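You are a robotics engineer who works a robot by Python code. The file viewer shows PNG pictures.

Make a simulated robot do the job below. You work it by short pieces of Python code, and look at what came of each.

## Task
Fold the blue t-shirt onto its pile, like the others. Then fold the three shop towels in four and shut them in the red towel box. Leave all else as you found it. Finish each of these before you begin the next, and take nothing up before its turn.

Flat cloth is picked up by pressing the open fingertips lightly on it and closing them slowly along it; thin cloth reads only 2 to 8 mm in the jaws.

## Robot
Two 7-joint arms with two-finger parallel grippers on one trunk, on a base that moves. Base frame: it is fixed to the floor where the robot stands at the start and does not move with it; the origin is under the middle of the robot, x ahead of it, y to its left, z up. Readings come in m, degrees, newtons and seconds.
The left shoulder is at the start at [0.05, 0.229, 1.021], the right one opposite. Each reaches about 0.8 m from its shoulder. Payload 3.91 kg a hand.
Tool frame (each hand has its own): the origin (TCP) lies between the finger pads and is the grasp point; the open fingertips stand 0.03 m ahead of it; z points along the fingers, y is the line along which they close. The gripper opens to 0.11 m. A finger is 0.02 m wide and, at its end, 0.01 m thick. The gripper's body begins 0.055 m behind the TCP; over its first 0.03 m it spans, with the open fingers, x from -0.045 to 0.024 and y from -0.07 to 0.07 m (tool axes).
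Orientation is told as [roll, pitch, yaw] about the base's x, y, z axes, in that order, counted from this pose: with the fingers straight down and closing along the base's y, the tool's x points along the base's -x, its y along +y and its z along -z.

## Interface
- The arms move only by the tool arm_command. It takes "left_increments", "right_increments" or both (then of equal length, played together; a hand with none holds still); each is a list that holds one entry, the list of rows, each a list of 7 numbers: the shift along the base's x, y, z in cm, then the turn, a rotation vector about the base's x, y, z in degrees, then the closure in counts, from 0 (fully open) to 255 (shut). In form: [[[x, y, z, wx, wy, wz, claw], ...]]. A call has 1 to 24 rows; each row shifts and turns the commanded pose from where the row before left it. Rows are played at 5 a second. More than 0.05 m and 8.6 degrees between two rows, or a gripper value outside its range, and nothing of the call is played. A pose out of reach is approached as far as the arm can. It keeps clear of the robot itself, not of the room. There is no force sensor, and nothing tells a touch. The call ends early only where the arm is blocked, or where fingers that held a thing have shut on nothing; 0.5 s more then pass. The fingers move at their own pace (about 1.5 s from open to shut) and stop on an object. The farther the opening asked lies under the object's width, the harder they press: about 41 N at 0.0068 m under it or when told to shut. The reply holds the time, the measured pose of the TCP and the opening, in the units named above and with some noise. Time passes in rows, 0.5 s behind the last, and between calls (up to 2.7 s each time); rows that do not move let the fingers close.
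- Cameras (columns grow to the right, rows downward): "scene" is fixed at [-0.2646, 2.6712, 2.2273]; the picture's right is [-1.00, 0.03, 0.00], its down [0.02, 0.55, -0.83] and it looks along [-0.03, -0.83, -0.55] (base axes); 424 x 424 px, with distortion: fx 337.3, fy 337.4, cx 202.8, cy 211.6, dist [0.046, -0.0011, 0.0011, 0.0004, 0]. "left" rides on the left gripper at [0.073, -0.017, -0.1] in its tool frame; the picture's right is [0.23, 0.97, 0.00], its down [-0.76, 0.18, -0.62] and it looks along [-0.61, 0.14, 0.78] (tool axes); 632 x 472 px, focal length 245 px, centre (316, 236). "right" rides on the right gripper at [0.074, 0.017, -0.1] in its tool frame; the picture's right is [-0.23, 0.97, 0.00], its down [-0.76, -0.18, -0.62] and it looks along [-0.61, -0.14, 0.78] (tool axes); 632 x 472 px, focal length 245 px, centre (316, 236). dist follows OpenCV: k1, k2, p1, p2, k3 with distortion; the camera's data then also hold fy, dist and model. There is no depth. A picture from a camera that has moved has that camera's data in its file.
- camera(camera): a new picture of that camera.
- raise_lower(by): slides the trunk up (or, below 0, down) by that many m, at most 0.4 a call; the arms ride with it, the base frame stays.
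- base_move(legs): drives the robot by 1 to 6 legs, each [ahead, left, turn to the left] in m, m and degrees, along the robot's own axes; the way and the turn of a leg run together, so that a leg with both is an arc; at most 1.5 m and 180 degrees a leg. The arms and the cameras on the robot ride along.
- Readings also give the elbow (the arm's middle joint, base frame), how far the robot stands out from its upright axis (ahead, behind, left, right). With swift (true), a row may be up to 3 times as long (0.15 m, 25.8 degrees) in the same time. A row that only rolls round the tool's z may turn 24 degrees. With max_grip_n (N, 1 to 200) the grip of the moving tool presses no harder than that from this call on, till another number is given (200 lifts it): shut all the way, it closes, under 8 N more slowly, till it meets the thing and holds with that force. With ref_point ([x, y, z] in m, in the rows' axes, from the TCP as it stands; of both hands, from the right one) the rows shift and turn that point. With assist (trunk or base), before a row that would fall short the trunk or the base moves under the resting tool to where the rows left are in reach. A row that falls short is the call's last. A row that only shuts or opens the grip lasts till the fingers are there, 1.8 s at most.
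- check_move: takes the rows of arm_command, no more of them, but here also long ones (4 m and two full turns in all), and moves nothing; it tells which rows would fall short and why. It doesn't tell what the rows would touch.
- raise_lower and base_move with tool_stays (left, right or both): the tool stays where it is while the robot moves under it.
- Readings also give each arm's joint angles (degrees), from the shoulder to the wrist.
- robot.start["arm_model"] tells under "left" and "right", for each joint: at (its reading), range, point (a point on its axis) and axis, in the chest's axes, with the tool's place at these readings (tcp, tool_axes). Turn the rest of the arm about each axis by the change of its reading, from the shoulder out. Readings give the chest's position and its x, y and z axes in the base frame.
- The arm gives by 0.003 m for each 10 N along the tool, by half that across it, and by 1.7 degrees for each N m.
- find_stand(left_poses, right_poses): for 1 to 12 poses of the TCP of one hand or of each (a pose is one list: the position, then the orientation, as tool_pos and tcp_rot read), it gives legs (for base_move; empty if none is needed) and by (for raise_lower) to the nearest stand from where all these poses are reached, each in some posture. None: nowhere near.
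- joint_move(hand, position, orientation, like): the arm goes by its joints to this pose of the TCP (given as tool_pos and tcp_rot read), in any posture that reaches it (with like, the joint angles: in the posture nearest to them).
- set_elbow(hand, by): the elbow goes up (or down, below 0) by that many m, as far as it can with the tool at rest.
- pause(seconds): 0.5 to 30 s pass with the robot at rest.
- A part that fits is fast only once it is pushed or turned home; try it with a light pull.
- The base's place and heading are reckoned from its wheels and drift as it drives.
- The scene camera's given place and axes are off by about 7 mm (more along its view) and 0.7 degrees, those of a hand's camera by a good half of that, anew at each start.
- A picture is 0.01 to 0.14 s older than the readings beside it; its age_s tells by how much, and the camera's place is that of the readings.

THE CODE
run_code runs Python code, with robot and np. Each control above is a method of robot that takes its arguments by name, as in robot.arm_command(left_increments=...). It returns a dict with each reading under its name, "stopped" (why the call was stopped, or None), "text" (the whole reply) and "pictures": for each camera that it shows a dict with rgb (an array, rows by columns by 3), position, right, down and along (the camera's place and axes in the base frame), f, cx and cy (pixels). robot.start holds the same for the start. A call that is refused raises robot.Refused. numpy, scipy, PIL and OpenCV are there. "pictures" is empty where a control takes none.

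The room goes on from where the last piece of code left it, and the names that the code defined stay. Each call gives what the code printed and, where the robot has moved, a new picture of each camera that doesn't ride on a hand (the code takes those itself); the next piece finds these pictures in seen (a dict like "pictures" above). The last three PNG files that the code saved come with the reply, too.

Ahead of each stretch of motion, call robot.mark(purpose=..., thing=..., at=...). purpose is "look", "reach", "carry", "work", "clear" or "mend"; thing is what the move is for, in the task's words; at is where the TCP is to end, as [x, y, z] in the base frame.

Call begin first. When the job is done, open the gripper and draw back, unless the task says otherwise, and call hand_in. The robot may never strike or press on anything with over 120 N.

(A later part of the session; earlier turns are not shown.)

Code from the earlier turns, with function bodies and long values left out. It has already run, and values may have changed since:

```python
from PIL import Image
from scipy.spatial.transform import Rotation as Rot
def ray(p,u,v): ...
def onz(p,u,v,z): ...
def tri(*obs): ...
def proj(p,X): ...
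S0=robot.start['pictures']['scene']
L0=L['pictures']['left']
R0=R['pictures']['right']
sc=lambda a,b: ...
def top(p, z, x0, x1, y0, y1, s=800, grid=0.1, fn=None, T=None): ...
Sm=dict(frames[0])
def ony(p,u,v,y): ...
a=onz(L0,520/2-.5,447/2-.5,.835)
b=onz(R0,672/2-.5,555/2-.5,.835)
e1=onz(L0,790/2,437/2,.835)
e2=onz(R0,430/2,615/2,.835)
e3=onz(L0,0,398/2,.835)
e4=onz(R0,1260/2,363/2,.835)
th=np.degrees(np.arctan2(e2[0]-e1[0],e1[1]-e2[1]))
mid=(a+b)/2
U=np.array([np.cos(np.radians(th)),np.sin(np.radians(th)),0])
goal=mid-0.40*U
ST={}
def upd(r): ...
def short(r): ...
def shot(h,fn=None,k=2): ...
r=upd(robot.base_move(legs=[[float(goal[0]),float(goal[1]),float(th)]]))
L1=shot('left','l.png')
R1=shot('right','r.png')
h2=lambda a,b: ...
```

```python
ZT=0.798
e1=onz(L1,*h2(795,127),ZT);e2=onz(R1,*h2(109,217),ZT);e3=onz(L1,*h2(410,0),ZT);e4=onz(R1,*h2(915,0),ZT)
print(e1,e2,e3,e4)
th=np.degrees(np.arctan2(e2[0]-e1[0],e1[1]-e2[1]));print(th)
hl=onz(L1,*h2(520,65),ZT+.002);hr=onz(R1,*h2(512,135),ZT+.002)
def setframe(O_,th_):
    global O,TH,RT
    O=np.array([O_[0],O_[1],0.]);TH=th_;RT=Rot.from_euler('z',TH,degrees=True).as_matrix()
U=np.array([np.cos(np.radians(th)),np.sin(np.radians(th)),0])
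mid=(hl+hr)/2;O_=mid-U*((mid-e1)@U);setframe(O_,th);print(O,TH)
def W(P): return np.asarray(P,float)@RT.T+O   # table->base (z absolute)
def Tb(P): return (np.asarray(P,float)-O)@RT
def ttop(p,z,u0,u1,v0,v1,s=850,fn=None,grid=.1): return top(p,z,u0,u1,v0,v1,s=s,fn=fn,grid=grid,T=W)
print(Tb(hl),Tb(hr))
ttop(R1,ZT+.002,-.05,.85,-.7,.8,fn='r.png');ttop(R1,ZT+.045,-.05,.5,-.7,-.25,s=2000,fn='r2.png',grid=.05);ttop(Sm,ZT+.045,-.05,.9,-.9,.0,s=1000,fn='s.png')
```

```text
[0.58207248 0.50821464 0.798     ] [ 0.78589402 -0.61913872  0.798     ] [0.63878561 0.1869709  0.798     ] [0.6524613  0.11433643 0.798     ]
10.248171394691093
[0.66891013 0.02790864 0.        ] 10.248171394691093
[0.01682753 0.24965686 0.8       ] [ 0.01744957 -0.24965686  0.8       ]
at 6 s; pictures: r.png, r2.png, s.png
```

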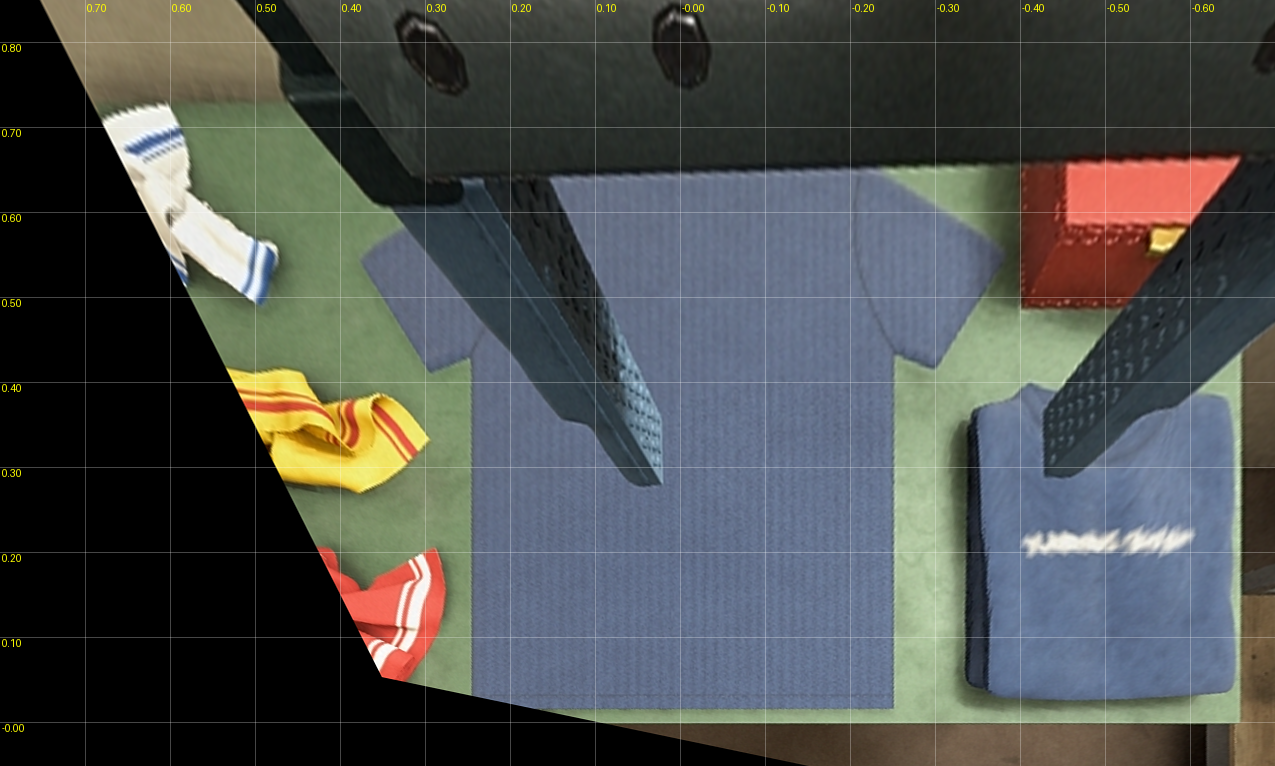

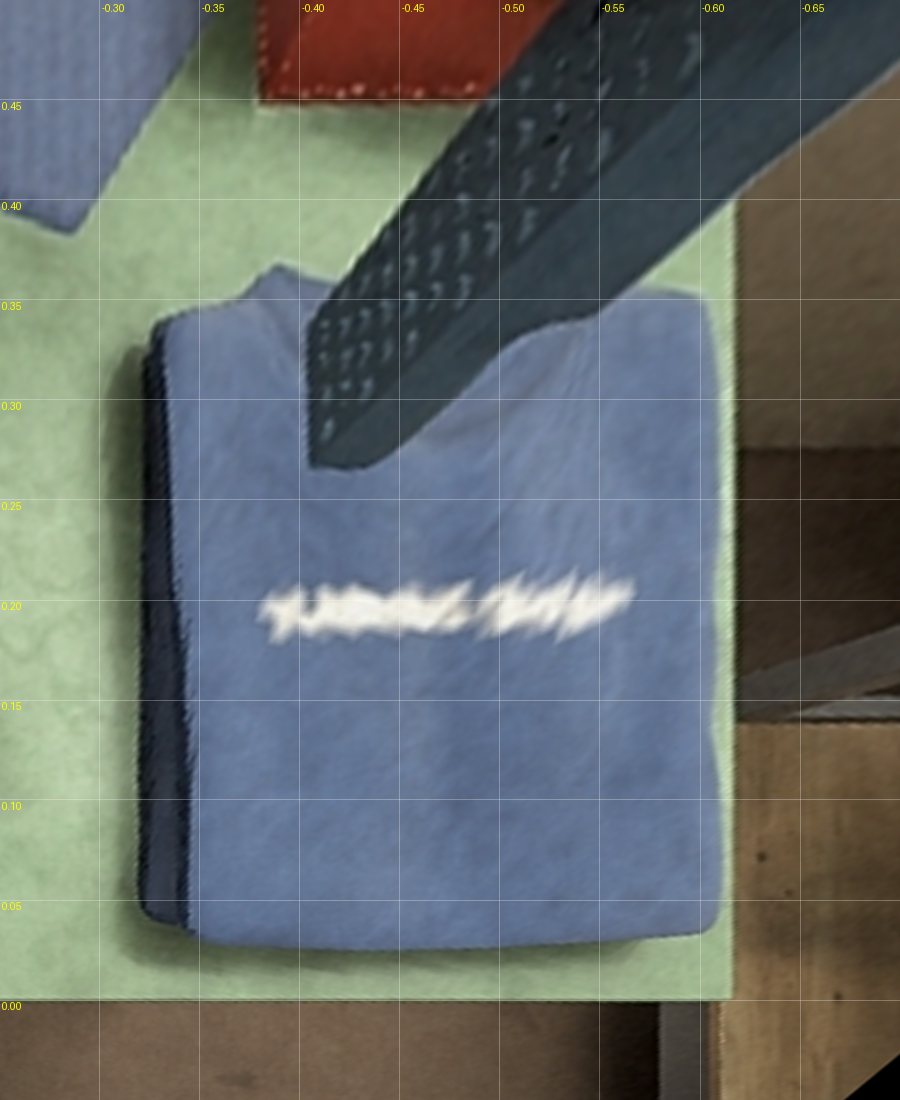

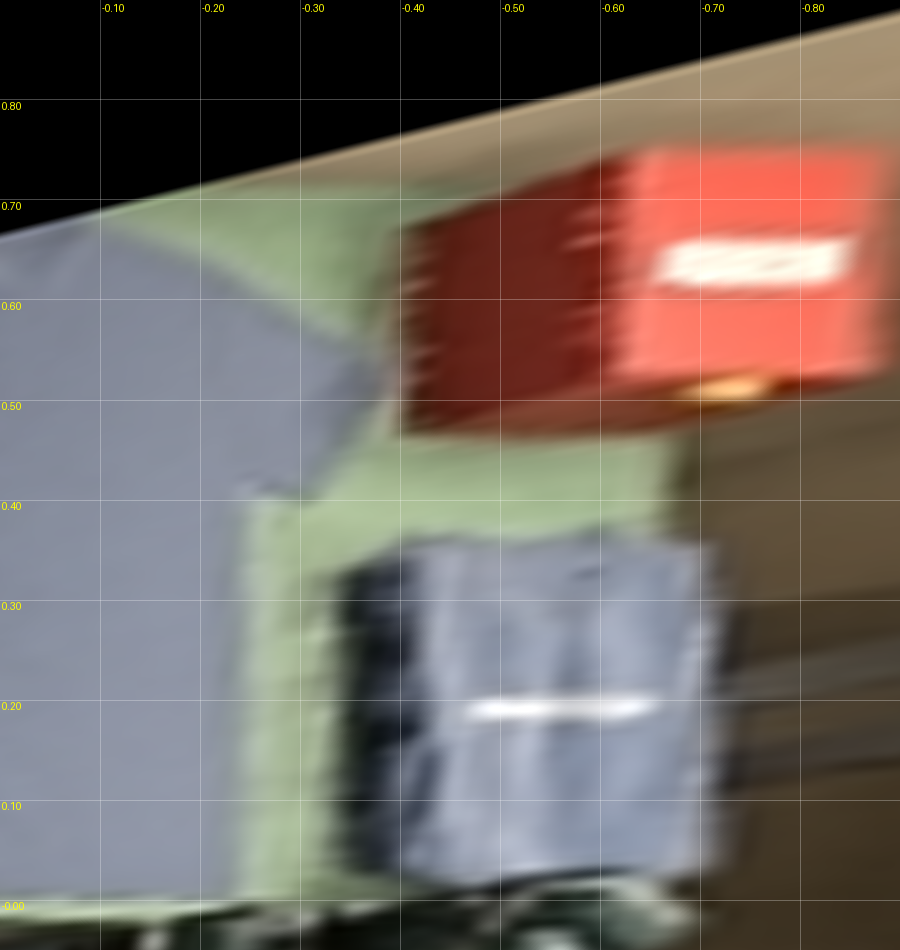

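```python
def sceneavg(n=6):
    fr=[robot.camera(camera='scene')['pictures']['scene'] for i in range(n)]
    s=dict(fr[0]);s['rgb']=np.mean([f['rgb'].astype(float) for f in fr],0).astype('u1')
    if 'SCAL' in globals(): s.update(SCAL)
    return s
S1=sceneavg(8)
Image.fromarray(S1['rgb']).crop((0,70,180,320)).resize((1080,1500),Image.BICUBIC).save('s.png')
Image.fromarray(R0['rgb']).crop((420,150,632,280)).resize((1272,780),Image.BICUBIC).save('r.png')
Image.fromarray(L1['rgb']).crop((230,30,420,290)).resize((950,1300),Image.BICUBIC).save('l.png')
```

```text
at 6 s; pictures: s.png, r.png, l.png
```

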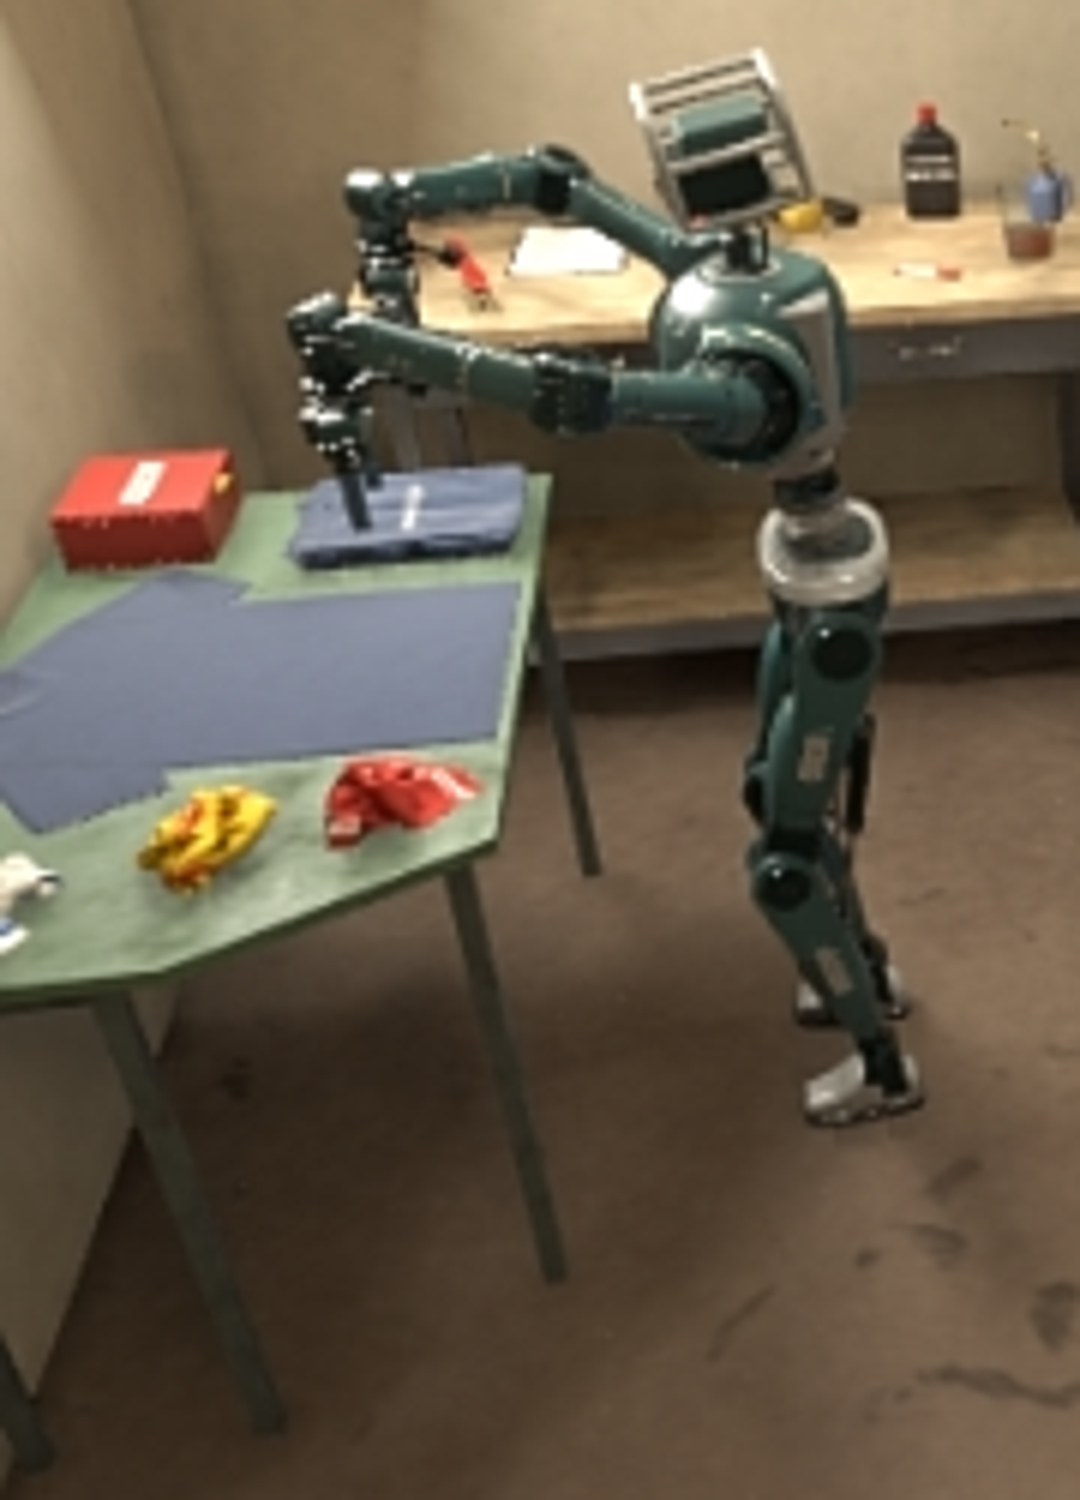

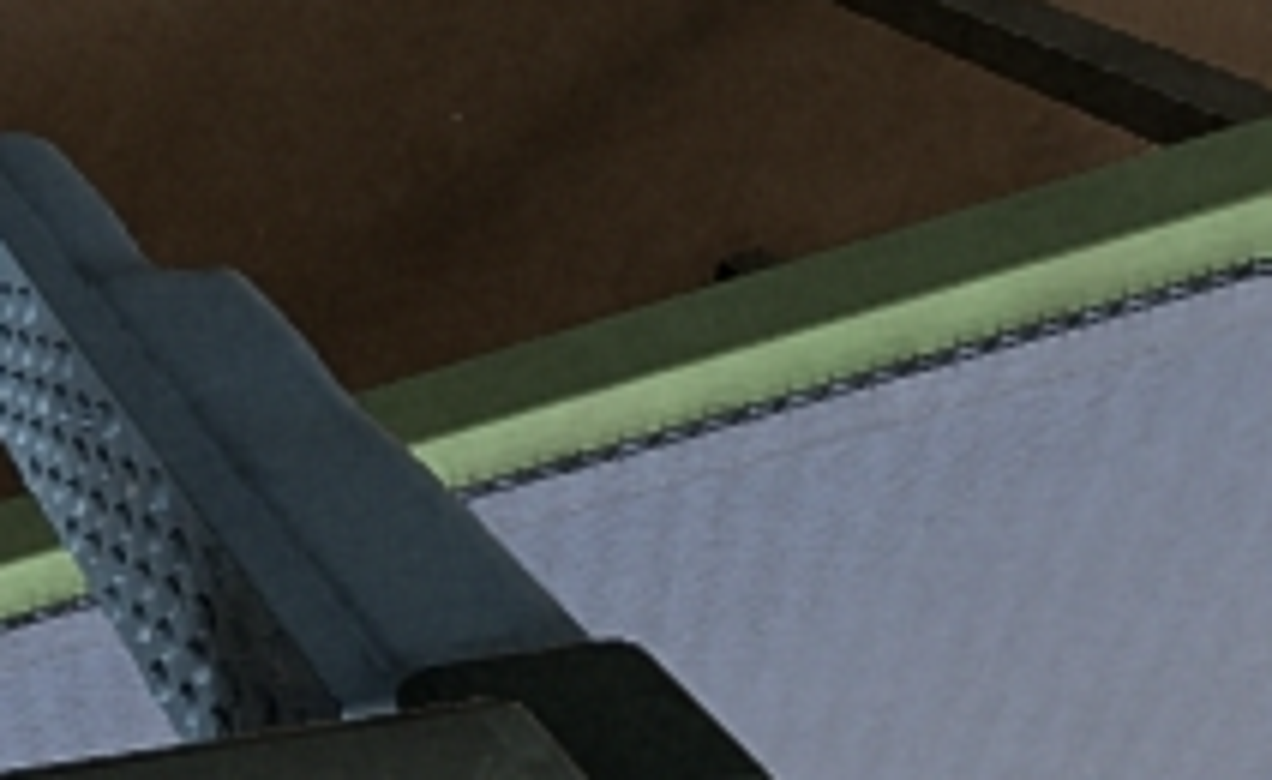

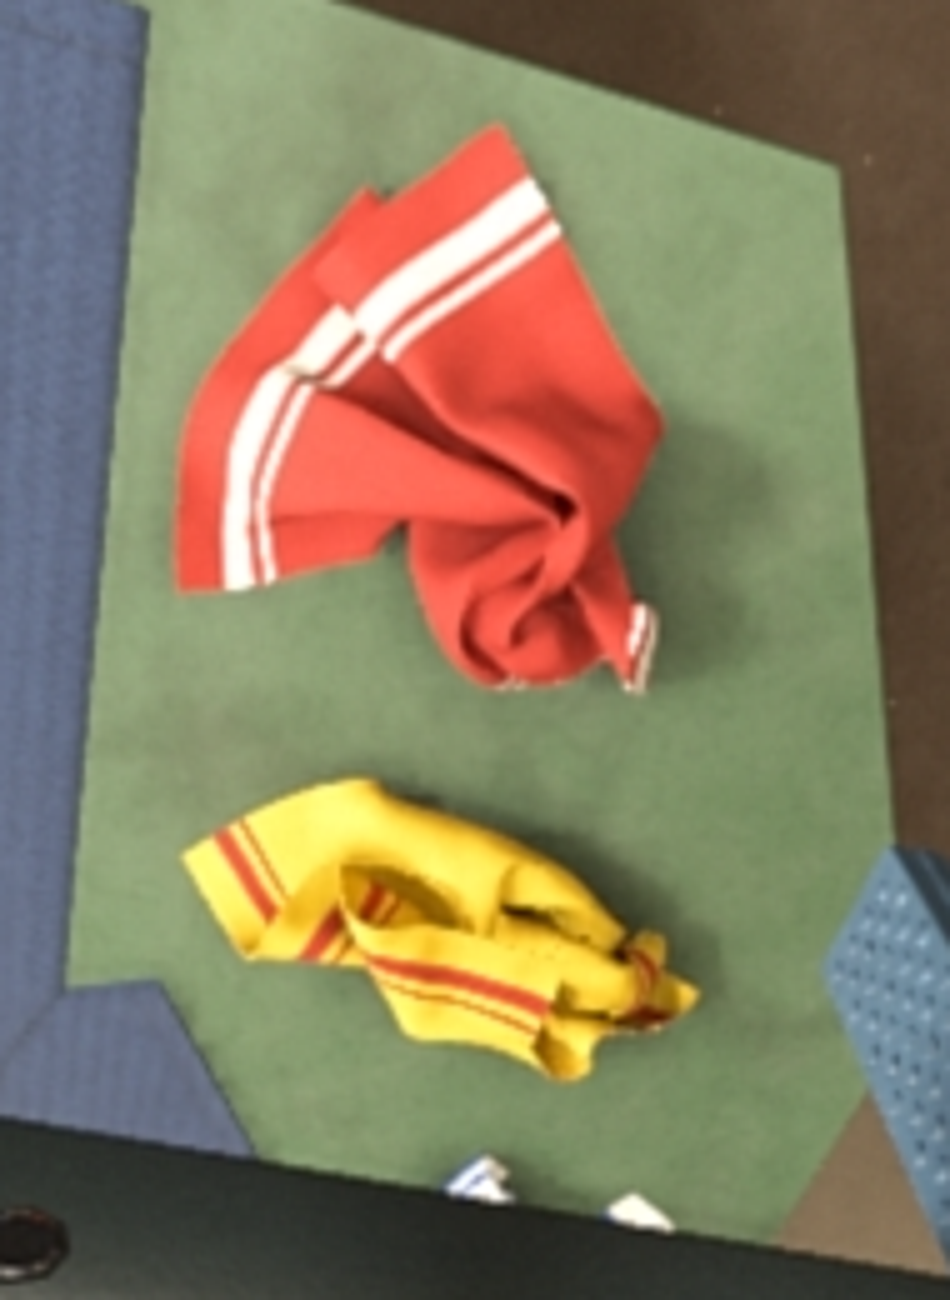

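```python
from scipy.optimize import least_squares
s6=lambda a,b:(a/6-.5+1/12,70+b/6-.5+1/12)
pts=[(W([.017,.25,.8]),s6(495,738)),(W([.017,-.25,.8]),s6(520,583)),(e1,s6(499,838)),(e2,s6(550,475)),(W([.43,.247,.8]),s6(165,770)),(W([.545,.376,.8]),s6(40,835)),(W([.415,-.3,.8]),s6(250,588)),(W([.545,-.378,.8]),s6(178,568)),(np.array([.645,.48,0]),s6(555,1280)),(np.array([.835,-.577,0]),s6(592,875))]
def cal(x):
    Rm=Rot.from_rotvec(x[:3]).as_matrix()
    return dict(position=S0['position']+x[3:],right=Rm@S0['right'],down=Rm@S0['down'],along=Rm@S0['along'])
def res(x):
    p=dict(S0);p.update(cal(x))
    return np.r_[np.concatenate([proj(p,X)[0]-np.array(uv) for X,uv in pts])/.5,x[:3]/.012,x[3:]/.008]
so=least_squares(res,np.zeros(6));print(np.degrees(so.x[:3]),so.x[3:],(res(so.x)[:20]*.5).round(1))
SCAL=cal(so.x);S1.update(SCAL);Sm.update(SCAL)
# robot body in own frame
def onplane(p,u,v,P0,n):
    o,d=ray(p,u,v);return o+d*((P0-o)@n)/(d@n)
hd=np.radians(11.15);f_=np.array([np.cos(hd),np.sin(hd),0]);l_=np.array([-np.sin(hd),np.cos(hd),0]);C=np.array([.2568,-.0121,0])
for n,(a,b,y) in dict(knee=(750,880,.1),thighL=(772,730,.1),thighR=(758,690,-.1),pelvis=(758,545,0),chest=(650,325,0),waist=(775,490,0),hipL=(838,652,.17),foot=(803,1105,.1),head=(630,90,.07),shoulder=(745,400,.25),chestlow=(690,450,.05)).items():
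    X=onplane(S1,*s6(a,b),C+y*l_,l_)-C;print(n,round(X@f_,3),round(X[2],3))
for n,(a,b,y) in dict(kneeL=(425,665,.12),kneeR=(435,610,-.1),chest=(432,470,0),waist=(497,528,0),pelvis=(500,560,0),hipL=(540,597,.15),foot=(490,765,.12),head=(428,360,0),shoulder=(460,503,.26)).items():
    print(n,ony(Sm,a/3-.5,b/3-.5,y).round(3))
print('bench', Tb(onz(S1,*s6(1075,315),.9)),Tb(onz(S1,*s6(430,330),.9)), 'wall',Tb(onz(S1,*s6(180,1020),0)),Tb(onz(S1,*s6(40,1390),0)))
AM=robot.start['arm_model']
def fk(h,q,full=False):
    m=AM[h];Rm=np.eye(3);t=np.zeros(3);P=[];A=[]
    for i in range(7):
        a=np.array(m['axis'][i]);a=a/np.linalg.norm(a);p=np.array(m['point'][i])
        P.append(Rm@p+t);A.append(Rm@a)
        Ri=Rot.from_rotvec(a*np.radians(q[i]-m['at'][i])).as_matrix()
        t=t+Rm@(p-Ri@p);Rm=Rm@Ri
    X=Rm@np.array(m['tcp'])+t;Ro=Rm@np.array(m['tool_axes']).T
    return (X,Ro,np.array(P),np.array(A)) if full else (X,Ro)
print(fk('left',AM['left']['at']))
for h in('left','right'):
    P=np.array(AM[h]['point']);print(np.linalg.norm(P[3]-P[1]),np.linalg.norm(P[5]-P[3]),np.linalg.norm(P[5]-AM[h]['tcp']))
    q=list(AM[h]['at']);q[3]=2;X,Ro,P,A=fk(h,q,True);print(np.linalg.norm(P[5]-P[1]))
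    q[3]=144;X,Ro,P,A=fk(h,q,True);print(np.linalg.norm(P[5]-P[1]))
```

```text
[0.29858776 0.63487111 0.50553632] [ 0.00406863  0.00078376 -0.00428414] [ 0.2  0.8  0.6 -0.4 -0.7  0.   0.3  0.3 -0.1  0.2  0.1 -0.3  0.5 -0.3
 -1.1  0.4  0.2 -0.7  0.1 -0.2]
knee 0.134 0.458
thighL 0.073 0.716
thighR 0.091 0.674
pelvis 0.061 0.963
chest 0.163 1.291
waist 0.028 1.045
hipL -0.032 0.87
foot 0.1 0.002
head 0.14 1.603
shoulder 0.049 1.275
chestlow 0.133 1.133
kneeL [0.222 0.12  0.408]
kneeR [ 0.212 -0.1    0.468]
chest [0.163 0.    1.003]
waist [-0.011  0.     0.818]
pelvis [-0.015  0.     0.709]
hipL [-0.139  0.15   0.67 ]
foot [0.045 0.12  0.001]
head [0.146 0.    1.32 ]
shoulder [0.057 0.26  1.028]
bench [-0.96420625 -1.03382646  0.9       ] [ 0.2267651  -1.14046947  0.9       ] wall [ 0.72116058 -0.3012435   0.        ] [0.73221847 0.52761083 0.        ]
(array([ 0.4958,  0.3234, -0.0357]), array([[-1.    , -0.0037,  0.0027],
       [-0.0037,  1.    , -0.0084],
       [-0.0026, -0.0084, -1.    ]]))
0.3106512675010356 0.3006646470737789 0.19000739459294735
0.6106085266207185
0.22678656912293202
0.3106270271563632 0.3006750239045472 0.19000034210495517
0.6105987672525371
0.2267011034601008
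at 6 s; pictures: none, as the robot has not moved
```

```python
R0m=np.diag([-1.,1,-1])
def rpy2R(r): return Rot.from_euler('xyz',r,degrees=True).as_matrix()@R0m
def R2rpy(Rm): return Rot.from_matrix(Rm@R0m.T).as_euler('xyz',degrees=True)
def Rz(a): return Rot.from_euler('z',a,degrees=True).as_matrix()
def ori(yaw,tilt=0,roll=0):
    # table frame; fingers lean ahead (direction yaw) by tilt about the closing axis; roll leans them to the left of it
    return Rz(yaw)@Rot.from_euler('y',-tilt,degrees=True).as_matrix()@Rot.from_euler('x',roll,degrees=True).as_matrix()@R0m
def cur(h): return np.array(ST[h+'_tool_pos']),rpy2R(ST[h+'_tcp_rot'])
def emul(stand,P,Rm):
    u0,v0,hd,cz=stand
    Pc=Rz(-hd)@(np.array(P)-np.array([u0,v0,cz]));Rc=Rz(-hd)@Rm
    A=np.array(ST['chest axes']).T
    return A@Pc+np.array(ST['chest position']),A@Rc
def longrows(h,poses):
    p,Rm=cur(h);out=[]
    for P,Rn in poses:
        out.append([*map(float,(P-p)*100),*map(float,np.degrees(Rot.from_matrix(Rn@Rm.T).as_rotvec())),0]);p,Rm=P,Rn
    return [out]
def chk(stand,L=None,R=None,show=True):
    kw={}
    if L: kw['left_increments']=longrows('left',[emul(stand,*x) for x in L])
    if R: kw['right_increments']=longrows('right',[emul(stand,*x) for x in R])
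    try: r=robot.check_move(**kw);t=r['text']
    except robot.Refused as e: t='REF '+str(e);r=None
    if show: print(t)
    return r
st=(-.13,-.07,45,1.08)
r=chk(st,L=[([.05,.235,.95],ori(0)),([.05,.235,.83],ori(0)),([.05,.135,.9],ori(0)),([.05,.035,.83],ori(0)),([.05,-.02,.83],ori(0))],R=[([.5,.25,.95],ori(45,45)),([.53,.34,.83],ori(45,45)),([.53,.135,.97],ori(45,45)),([.53,-.07,.83],ori(45,45)),([.53,-.07,.83],ori(45,45))])
print(r.keys())
```

```text
left hand would fall short: row 4, 5 (row 4: the arm would meet the robot's body; short by 0.037 m and 0.0 degrees; no clear posture reaches the last pose from here; it does with the base -0.071 m ahead and 0.071 to the left; with assist the robot looks for a place from which the rows are in reach)
dict_keys(['stopped', 'text', 'left hand would fall short', 'pictures'])
at 6 s; pictures: scene
```

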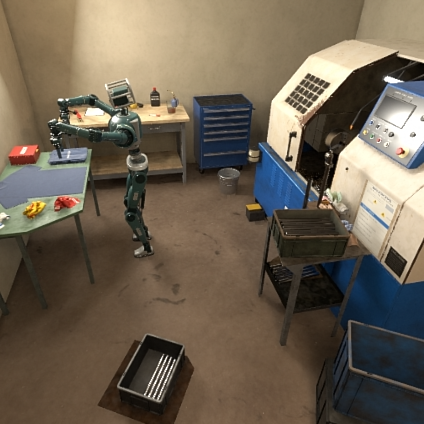

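```python
def ok(r): return r is not None and not any('short' in k for k in r.keys())
def tail(r):
    return 'ok' if ok(r) else (r['text'][:150] if r else 'ref')
for st in [(-.13,-.07,45,1.08),(-.13,-.09,45,1.08),(-.14,-.1,45,1.12),(-.15,-.07,35,1.08),(-.15,-.10,55,1.08)]:
  for nm,o in dict(y0=ori(0),y0b=ori(0,-20),y0b35=ori(0,-35),ym90=ori(-90,0),ym90t=ori(-90,30),ym45=ori(-45,0),y0r=ori(0,-15,-20)).items():
    r=chk(st,L=[([.05,.235,.95],o),([.05,.235,.83],o),([.05,.135,.9],o),([.05,.035,.83],o)],show=False)
    print(st,nm,tail(r))
  for t in (25,30,35,40,45):
    r=chk(st,R=[([.5,.25,.95],ori(45,t)),([.525,.335,.825],ori(45,t)),([.53,.135,.97],ori(30,t)),([.53,-.07,.83],ori(10,t))],show=False)
    print('   far',t,tail(r)[:90])
```

```text
(-0.13, -0.07, 45, 1.08) y0 left hand would fall short: row 4 (row 4: the arm would meet the robot's body; short by 0.036 m and 0.0 degrees; the last pose is in reach with the tr
(-0.13, -0.07, 45, 1.08) y0b ok
(-0.13, -0.07, 45, 1.08) y0b35 ok
(-0.13, -0.07, 45, 1.08) ym90 ok
(-0.13, -0.07, 45, 1.08) ym90t ok
(-0.13, -0.07, 45, 1.08) ym45 ok
(-0.13, -0.07, 45, 1.08) y0r ok
   far 25 right hand would fall short: row 2 (row 2: joint 4, 7 at its end (1 is at the shoulder); s
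   far 30 right hand would fall short: row 2 (row 2: joint 4, 7 at its end (1 is at the shoulder); s
   far 35 ok
   far 40 ok
   far 45 ok
(-0.13, -0.09, 45, 1.08) y0 left hand would fall short: row 4 (row 4: the arm would meet the robot's body; short by 0.011 m and 0.0 degrees; the last pose is in reach with the tr
(-0.13, -0.09, 45, 1.08) y0b ok
(-0.13, -0.09, 45, 1.08) y0b35 ok
(-0.13, -0.09, 45, 1.08) ym90 ok
(-0.13, -0.09, 45, 1.08) ym90t ok
(-0.13, -0.09, 45, 1.08) ym45 ok
(-0.13, -0.09, 45, 1.08) y0r ok
   far 25 right hand would fall short: row 2 (row 2: the arm is stretched; short by 0.05 m and 0.0 d
   far 30 right hand would fall short: row 2 (row 2: the arm is stretched; short by 0.027 m and 0.0 
   far 35 right hand would fall short: row 2 (row 2: the arm is stretched; short by 0.007 m and 0.0 
   far 40 ok
   far 45 ok
(-0.14, -0.1, 45, 1.12) y0 ok
(-0.14, -0.1, 45, 1.12) y0b ok
(-0.14, -0.1, 45, 1.12) y0b35 ok
(-0.14, -0.1, 45, 1.12) ym90 ok
(-0.14, -0.1, 45, 1.12) ym90t ok
(-0.14, -0.1, 45, 1.12) ym45 ok
(-0.14, -0.1, 45, 1.12) y0r ok
   far 25 right hand would fall short: row 2, 3 (row 2: joint 4, 7 at its end (1 is at the shoulder)
   far 30 right hand would fall short: row 2, 3 (row 2: the arm is stretched; short by 0.058 m and 0
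   far 35 right hand would fall short: row 2 (row 2: the arm is stretched; short by 0.038 m and 0.0 
   far 40 right hand would fall short: row 2 (row 2: the arm is stretched; short by 0.023 m and 0.0 
   far 45 right hand would fall short: row 2 (row 2: the arm is stretched; short by 0.01 m and 0.0 d
(-0.15, -0.07, 35, 1.08) y0 left hand would fall short: row 4 (row 4: the arm would meet the robot's body; short by 0.008 m and 0.0 degrees; the last pose is in reach with the tr
(-0.15, -0.07, 35, 1.08) y0b ok
(-0.15, -0.07, 35, 1.08) y0b35 ok
(-0.15, -0.07, 35, 1.08) ym90 ok
(-0.15, -0.07, 35, 1.08) ym90t ok
(-0.15, -0.07, 35, 1.08) ym45 ok
(-0.15, -0.07, 35, 1.08) y0r ok
   far 25 right hand would fall short: row 2, 3 (row 2: joint 7 at its end (1 is at the shoulder); s
   far 30 right hand would fall short: row 2, 3 (row 2: joint 7 at its end (1 is at the shoulder); s
   far 35 right hand would fall short: row 2, 3 (row 2: joint 7 at its end (1 is at the shoulder); s
   far 40 right hand would fall short: row 2 (row 2: the arm is stretched; short by 0.049 m and 0.0 
   far 45 right hand would fall short: row 2 (row 2: the arm is stretched; short by 0.032 m and 0.0 
(-0.15, -0.1, 55, 1.08) y0 ok
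(-0.15, -0.1, 55, 1.08) y0b ok
(-0.15, -0.1, 55, 1.08) y0b35 ok
(-0.15, -0.1, 55, 1.08) ym90 ok
(-0.15, -0.1, 55, 1.08) ym90t ok
(-0.15, -0.1, 55, 1.08) ym45 ok
(-0.15, -0.1, 55, 1.08) y0r ok
   far 25 right hand would fall short: row 2 (row 2: the arm is stretched; short by 0.018 m and 0.0 
   far 30 ok
   far 35 ok
   far 40 ok
   far 45 ok
at 6 s; pictures: scene
```

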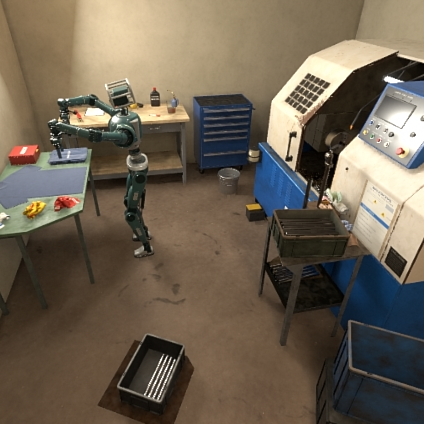

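```python
S2=sceneavg(16)
a=np.array(ttop(S2,.8,.4,.8,-.3,.3,s=2000,grid=None)).astype(float);a=np.clip((a-90)*3,0,255).astype('u1');Image.fromarray(a).save('s.png')
im=Image.fromarray(R0['rgb']).crop((540,280,632,400)).resize((920,1200),Image.BICUBIC);im.save('r.png')
ttop(R0,.8,.2,.8,-.1,.7,s=1400,fn='r2.png')
```

```text
at 6 s; pictures: s.png, r.png, r2.png
```

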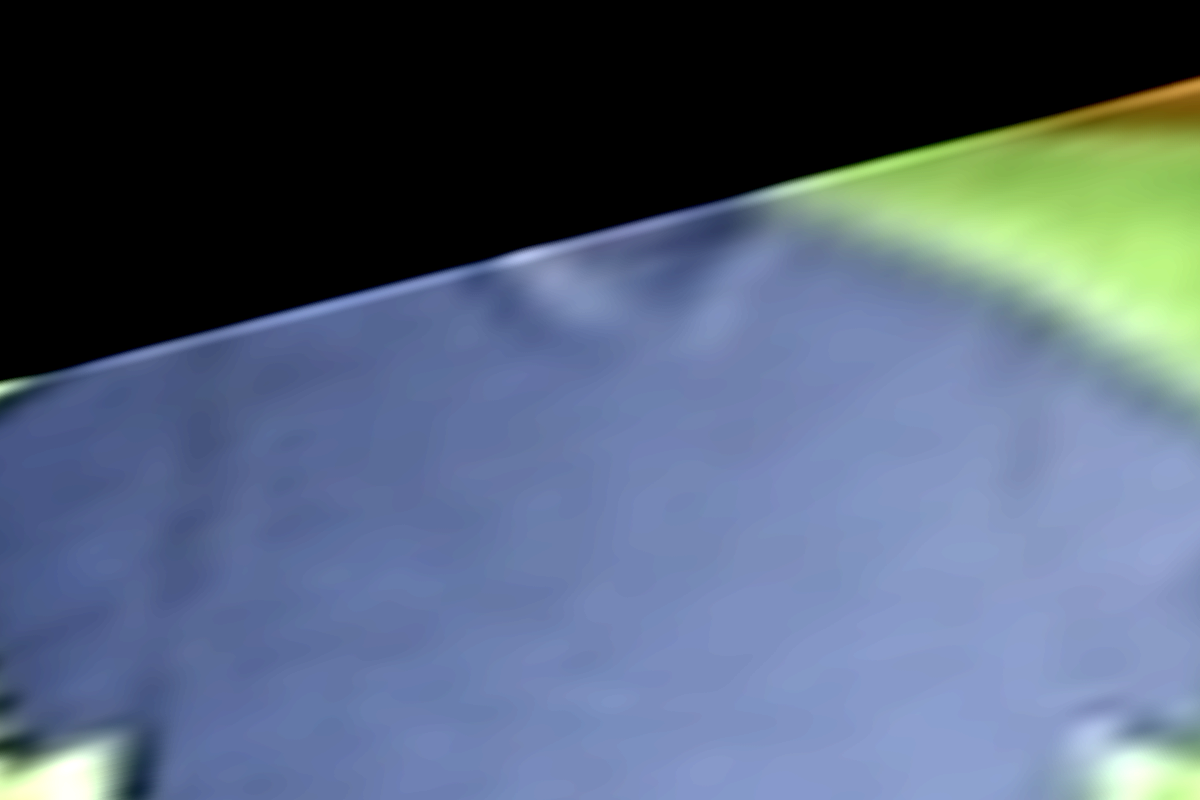

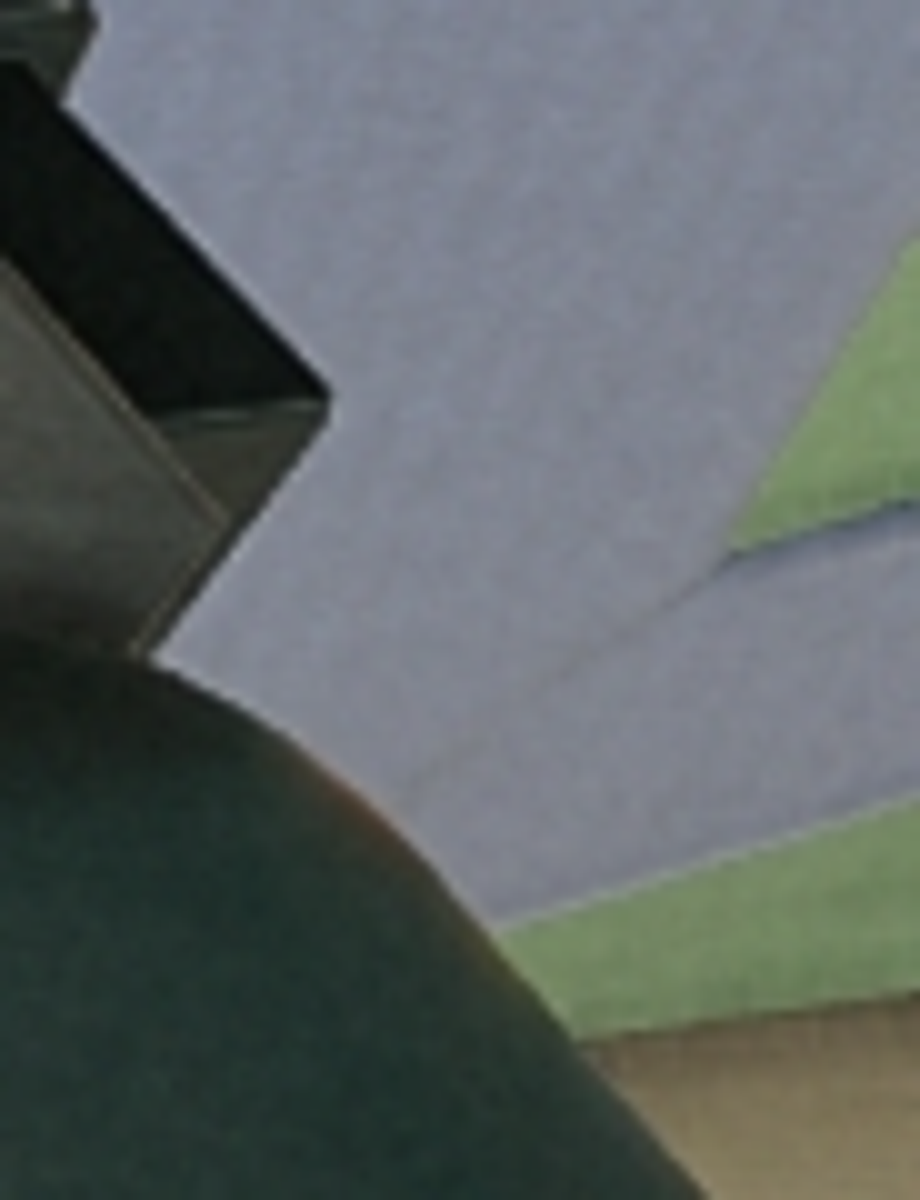

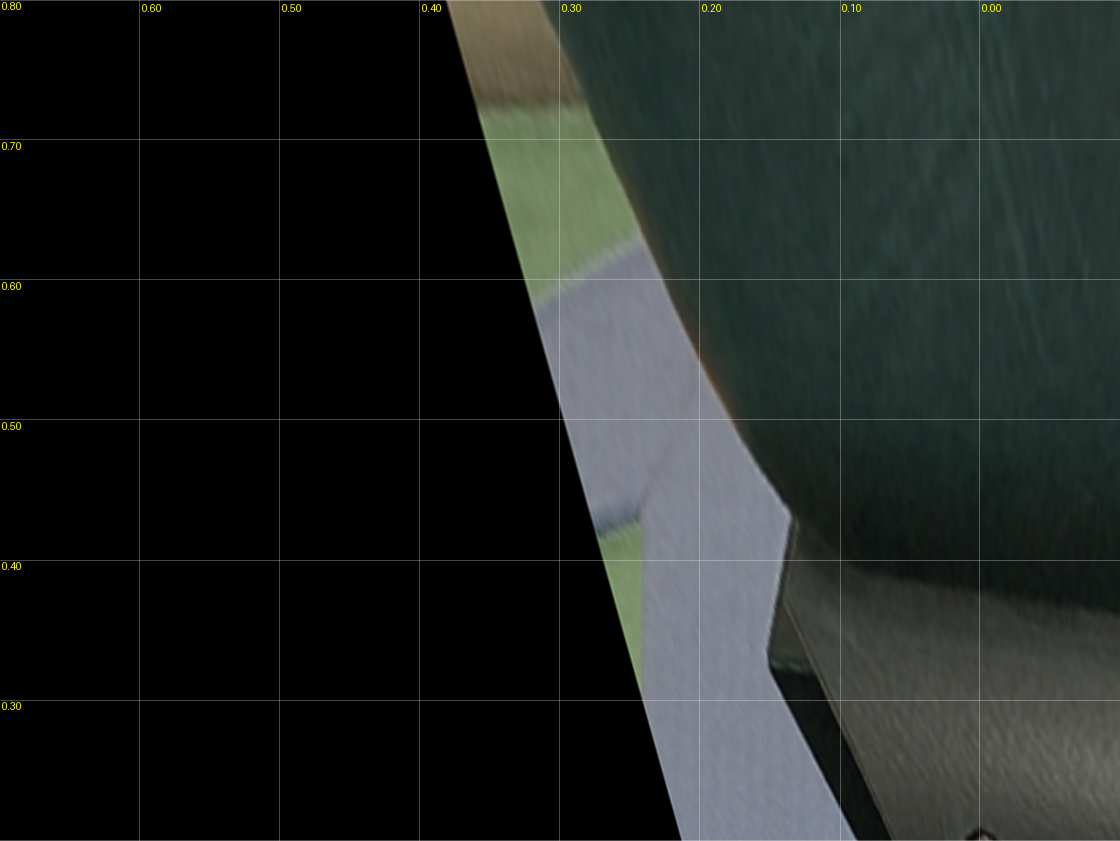

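```python
def stand():
    c=np.array(ST['chest position']);A=np.array(ST['chest axes'])
    t=Tb([c[0],c[1],0]);return np.array([t[0],t[1],np.degrees(np.arctan2(A[0][1],A[0][0]))-TH,c[2]])
def leg_to(u,v,hd,fr=None):
    s=stand() if fr is None else fr
    d=Rz(-s[2])@np.array([u-s[0],v-s[1],0]);return [float(d[0]),float(d[1]),float(hd-s[2])]
print(stand())
robot.mark(purpose='reach',thing='blue t-shirt',at=[float(x) for x in W([.27,-.17,1.225])])
r=upd(robot.base_move(legs=[leg_to(-.23,0.0,0)]));short(r);print(stand())
L2=shot('left','l.png');R2=shot('right','r.png')
ttop(R2,.8,.15,.85,-.75,.5,s=1100,fn='r2.png')
```

```text
[-0.4126535   0.03394904  0.8909709   1.2598    ]
{'t': 7.9, 'stopped': None, 'left_tool_pos': [0.8653, 0.3959, 1.2249], 'left_tcp_rot': [-0.5, -0.2, 11.0], 'left_finger_gap': 0.1102, 'right_tool_pos': [0.9552, -0.1135, 1.2263], 'right_tcp_rot': [0.1, 0.1, 11.3], 'right_finger_gap': 0.1102, 'robot x, y, heading': [0.4377, -0.0127, 10.5], 'chest position': [0.4383, -0.0142, 1.2597]}
[-2.34422697e-01 -4.08509763e-04  5.12272441e-01  1.25970000e+00]
at 8 s; pictures: scene, l.png, r.png, r2.png
```

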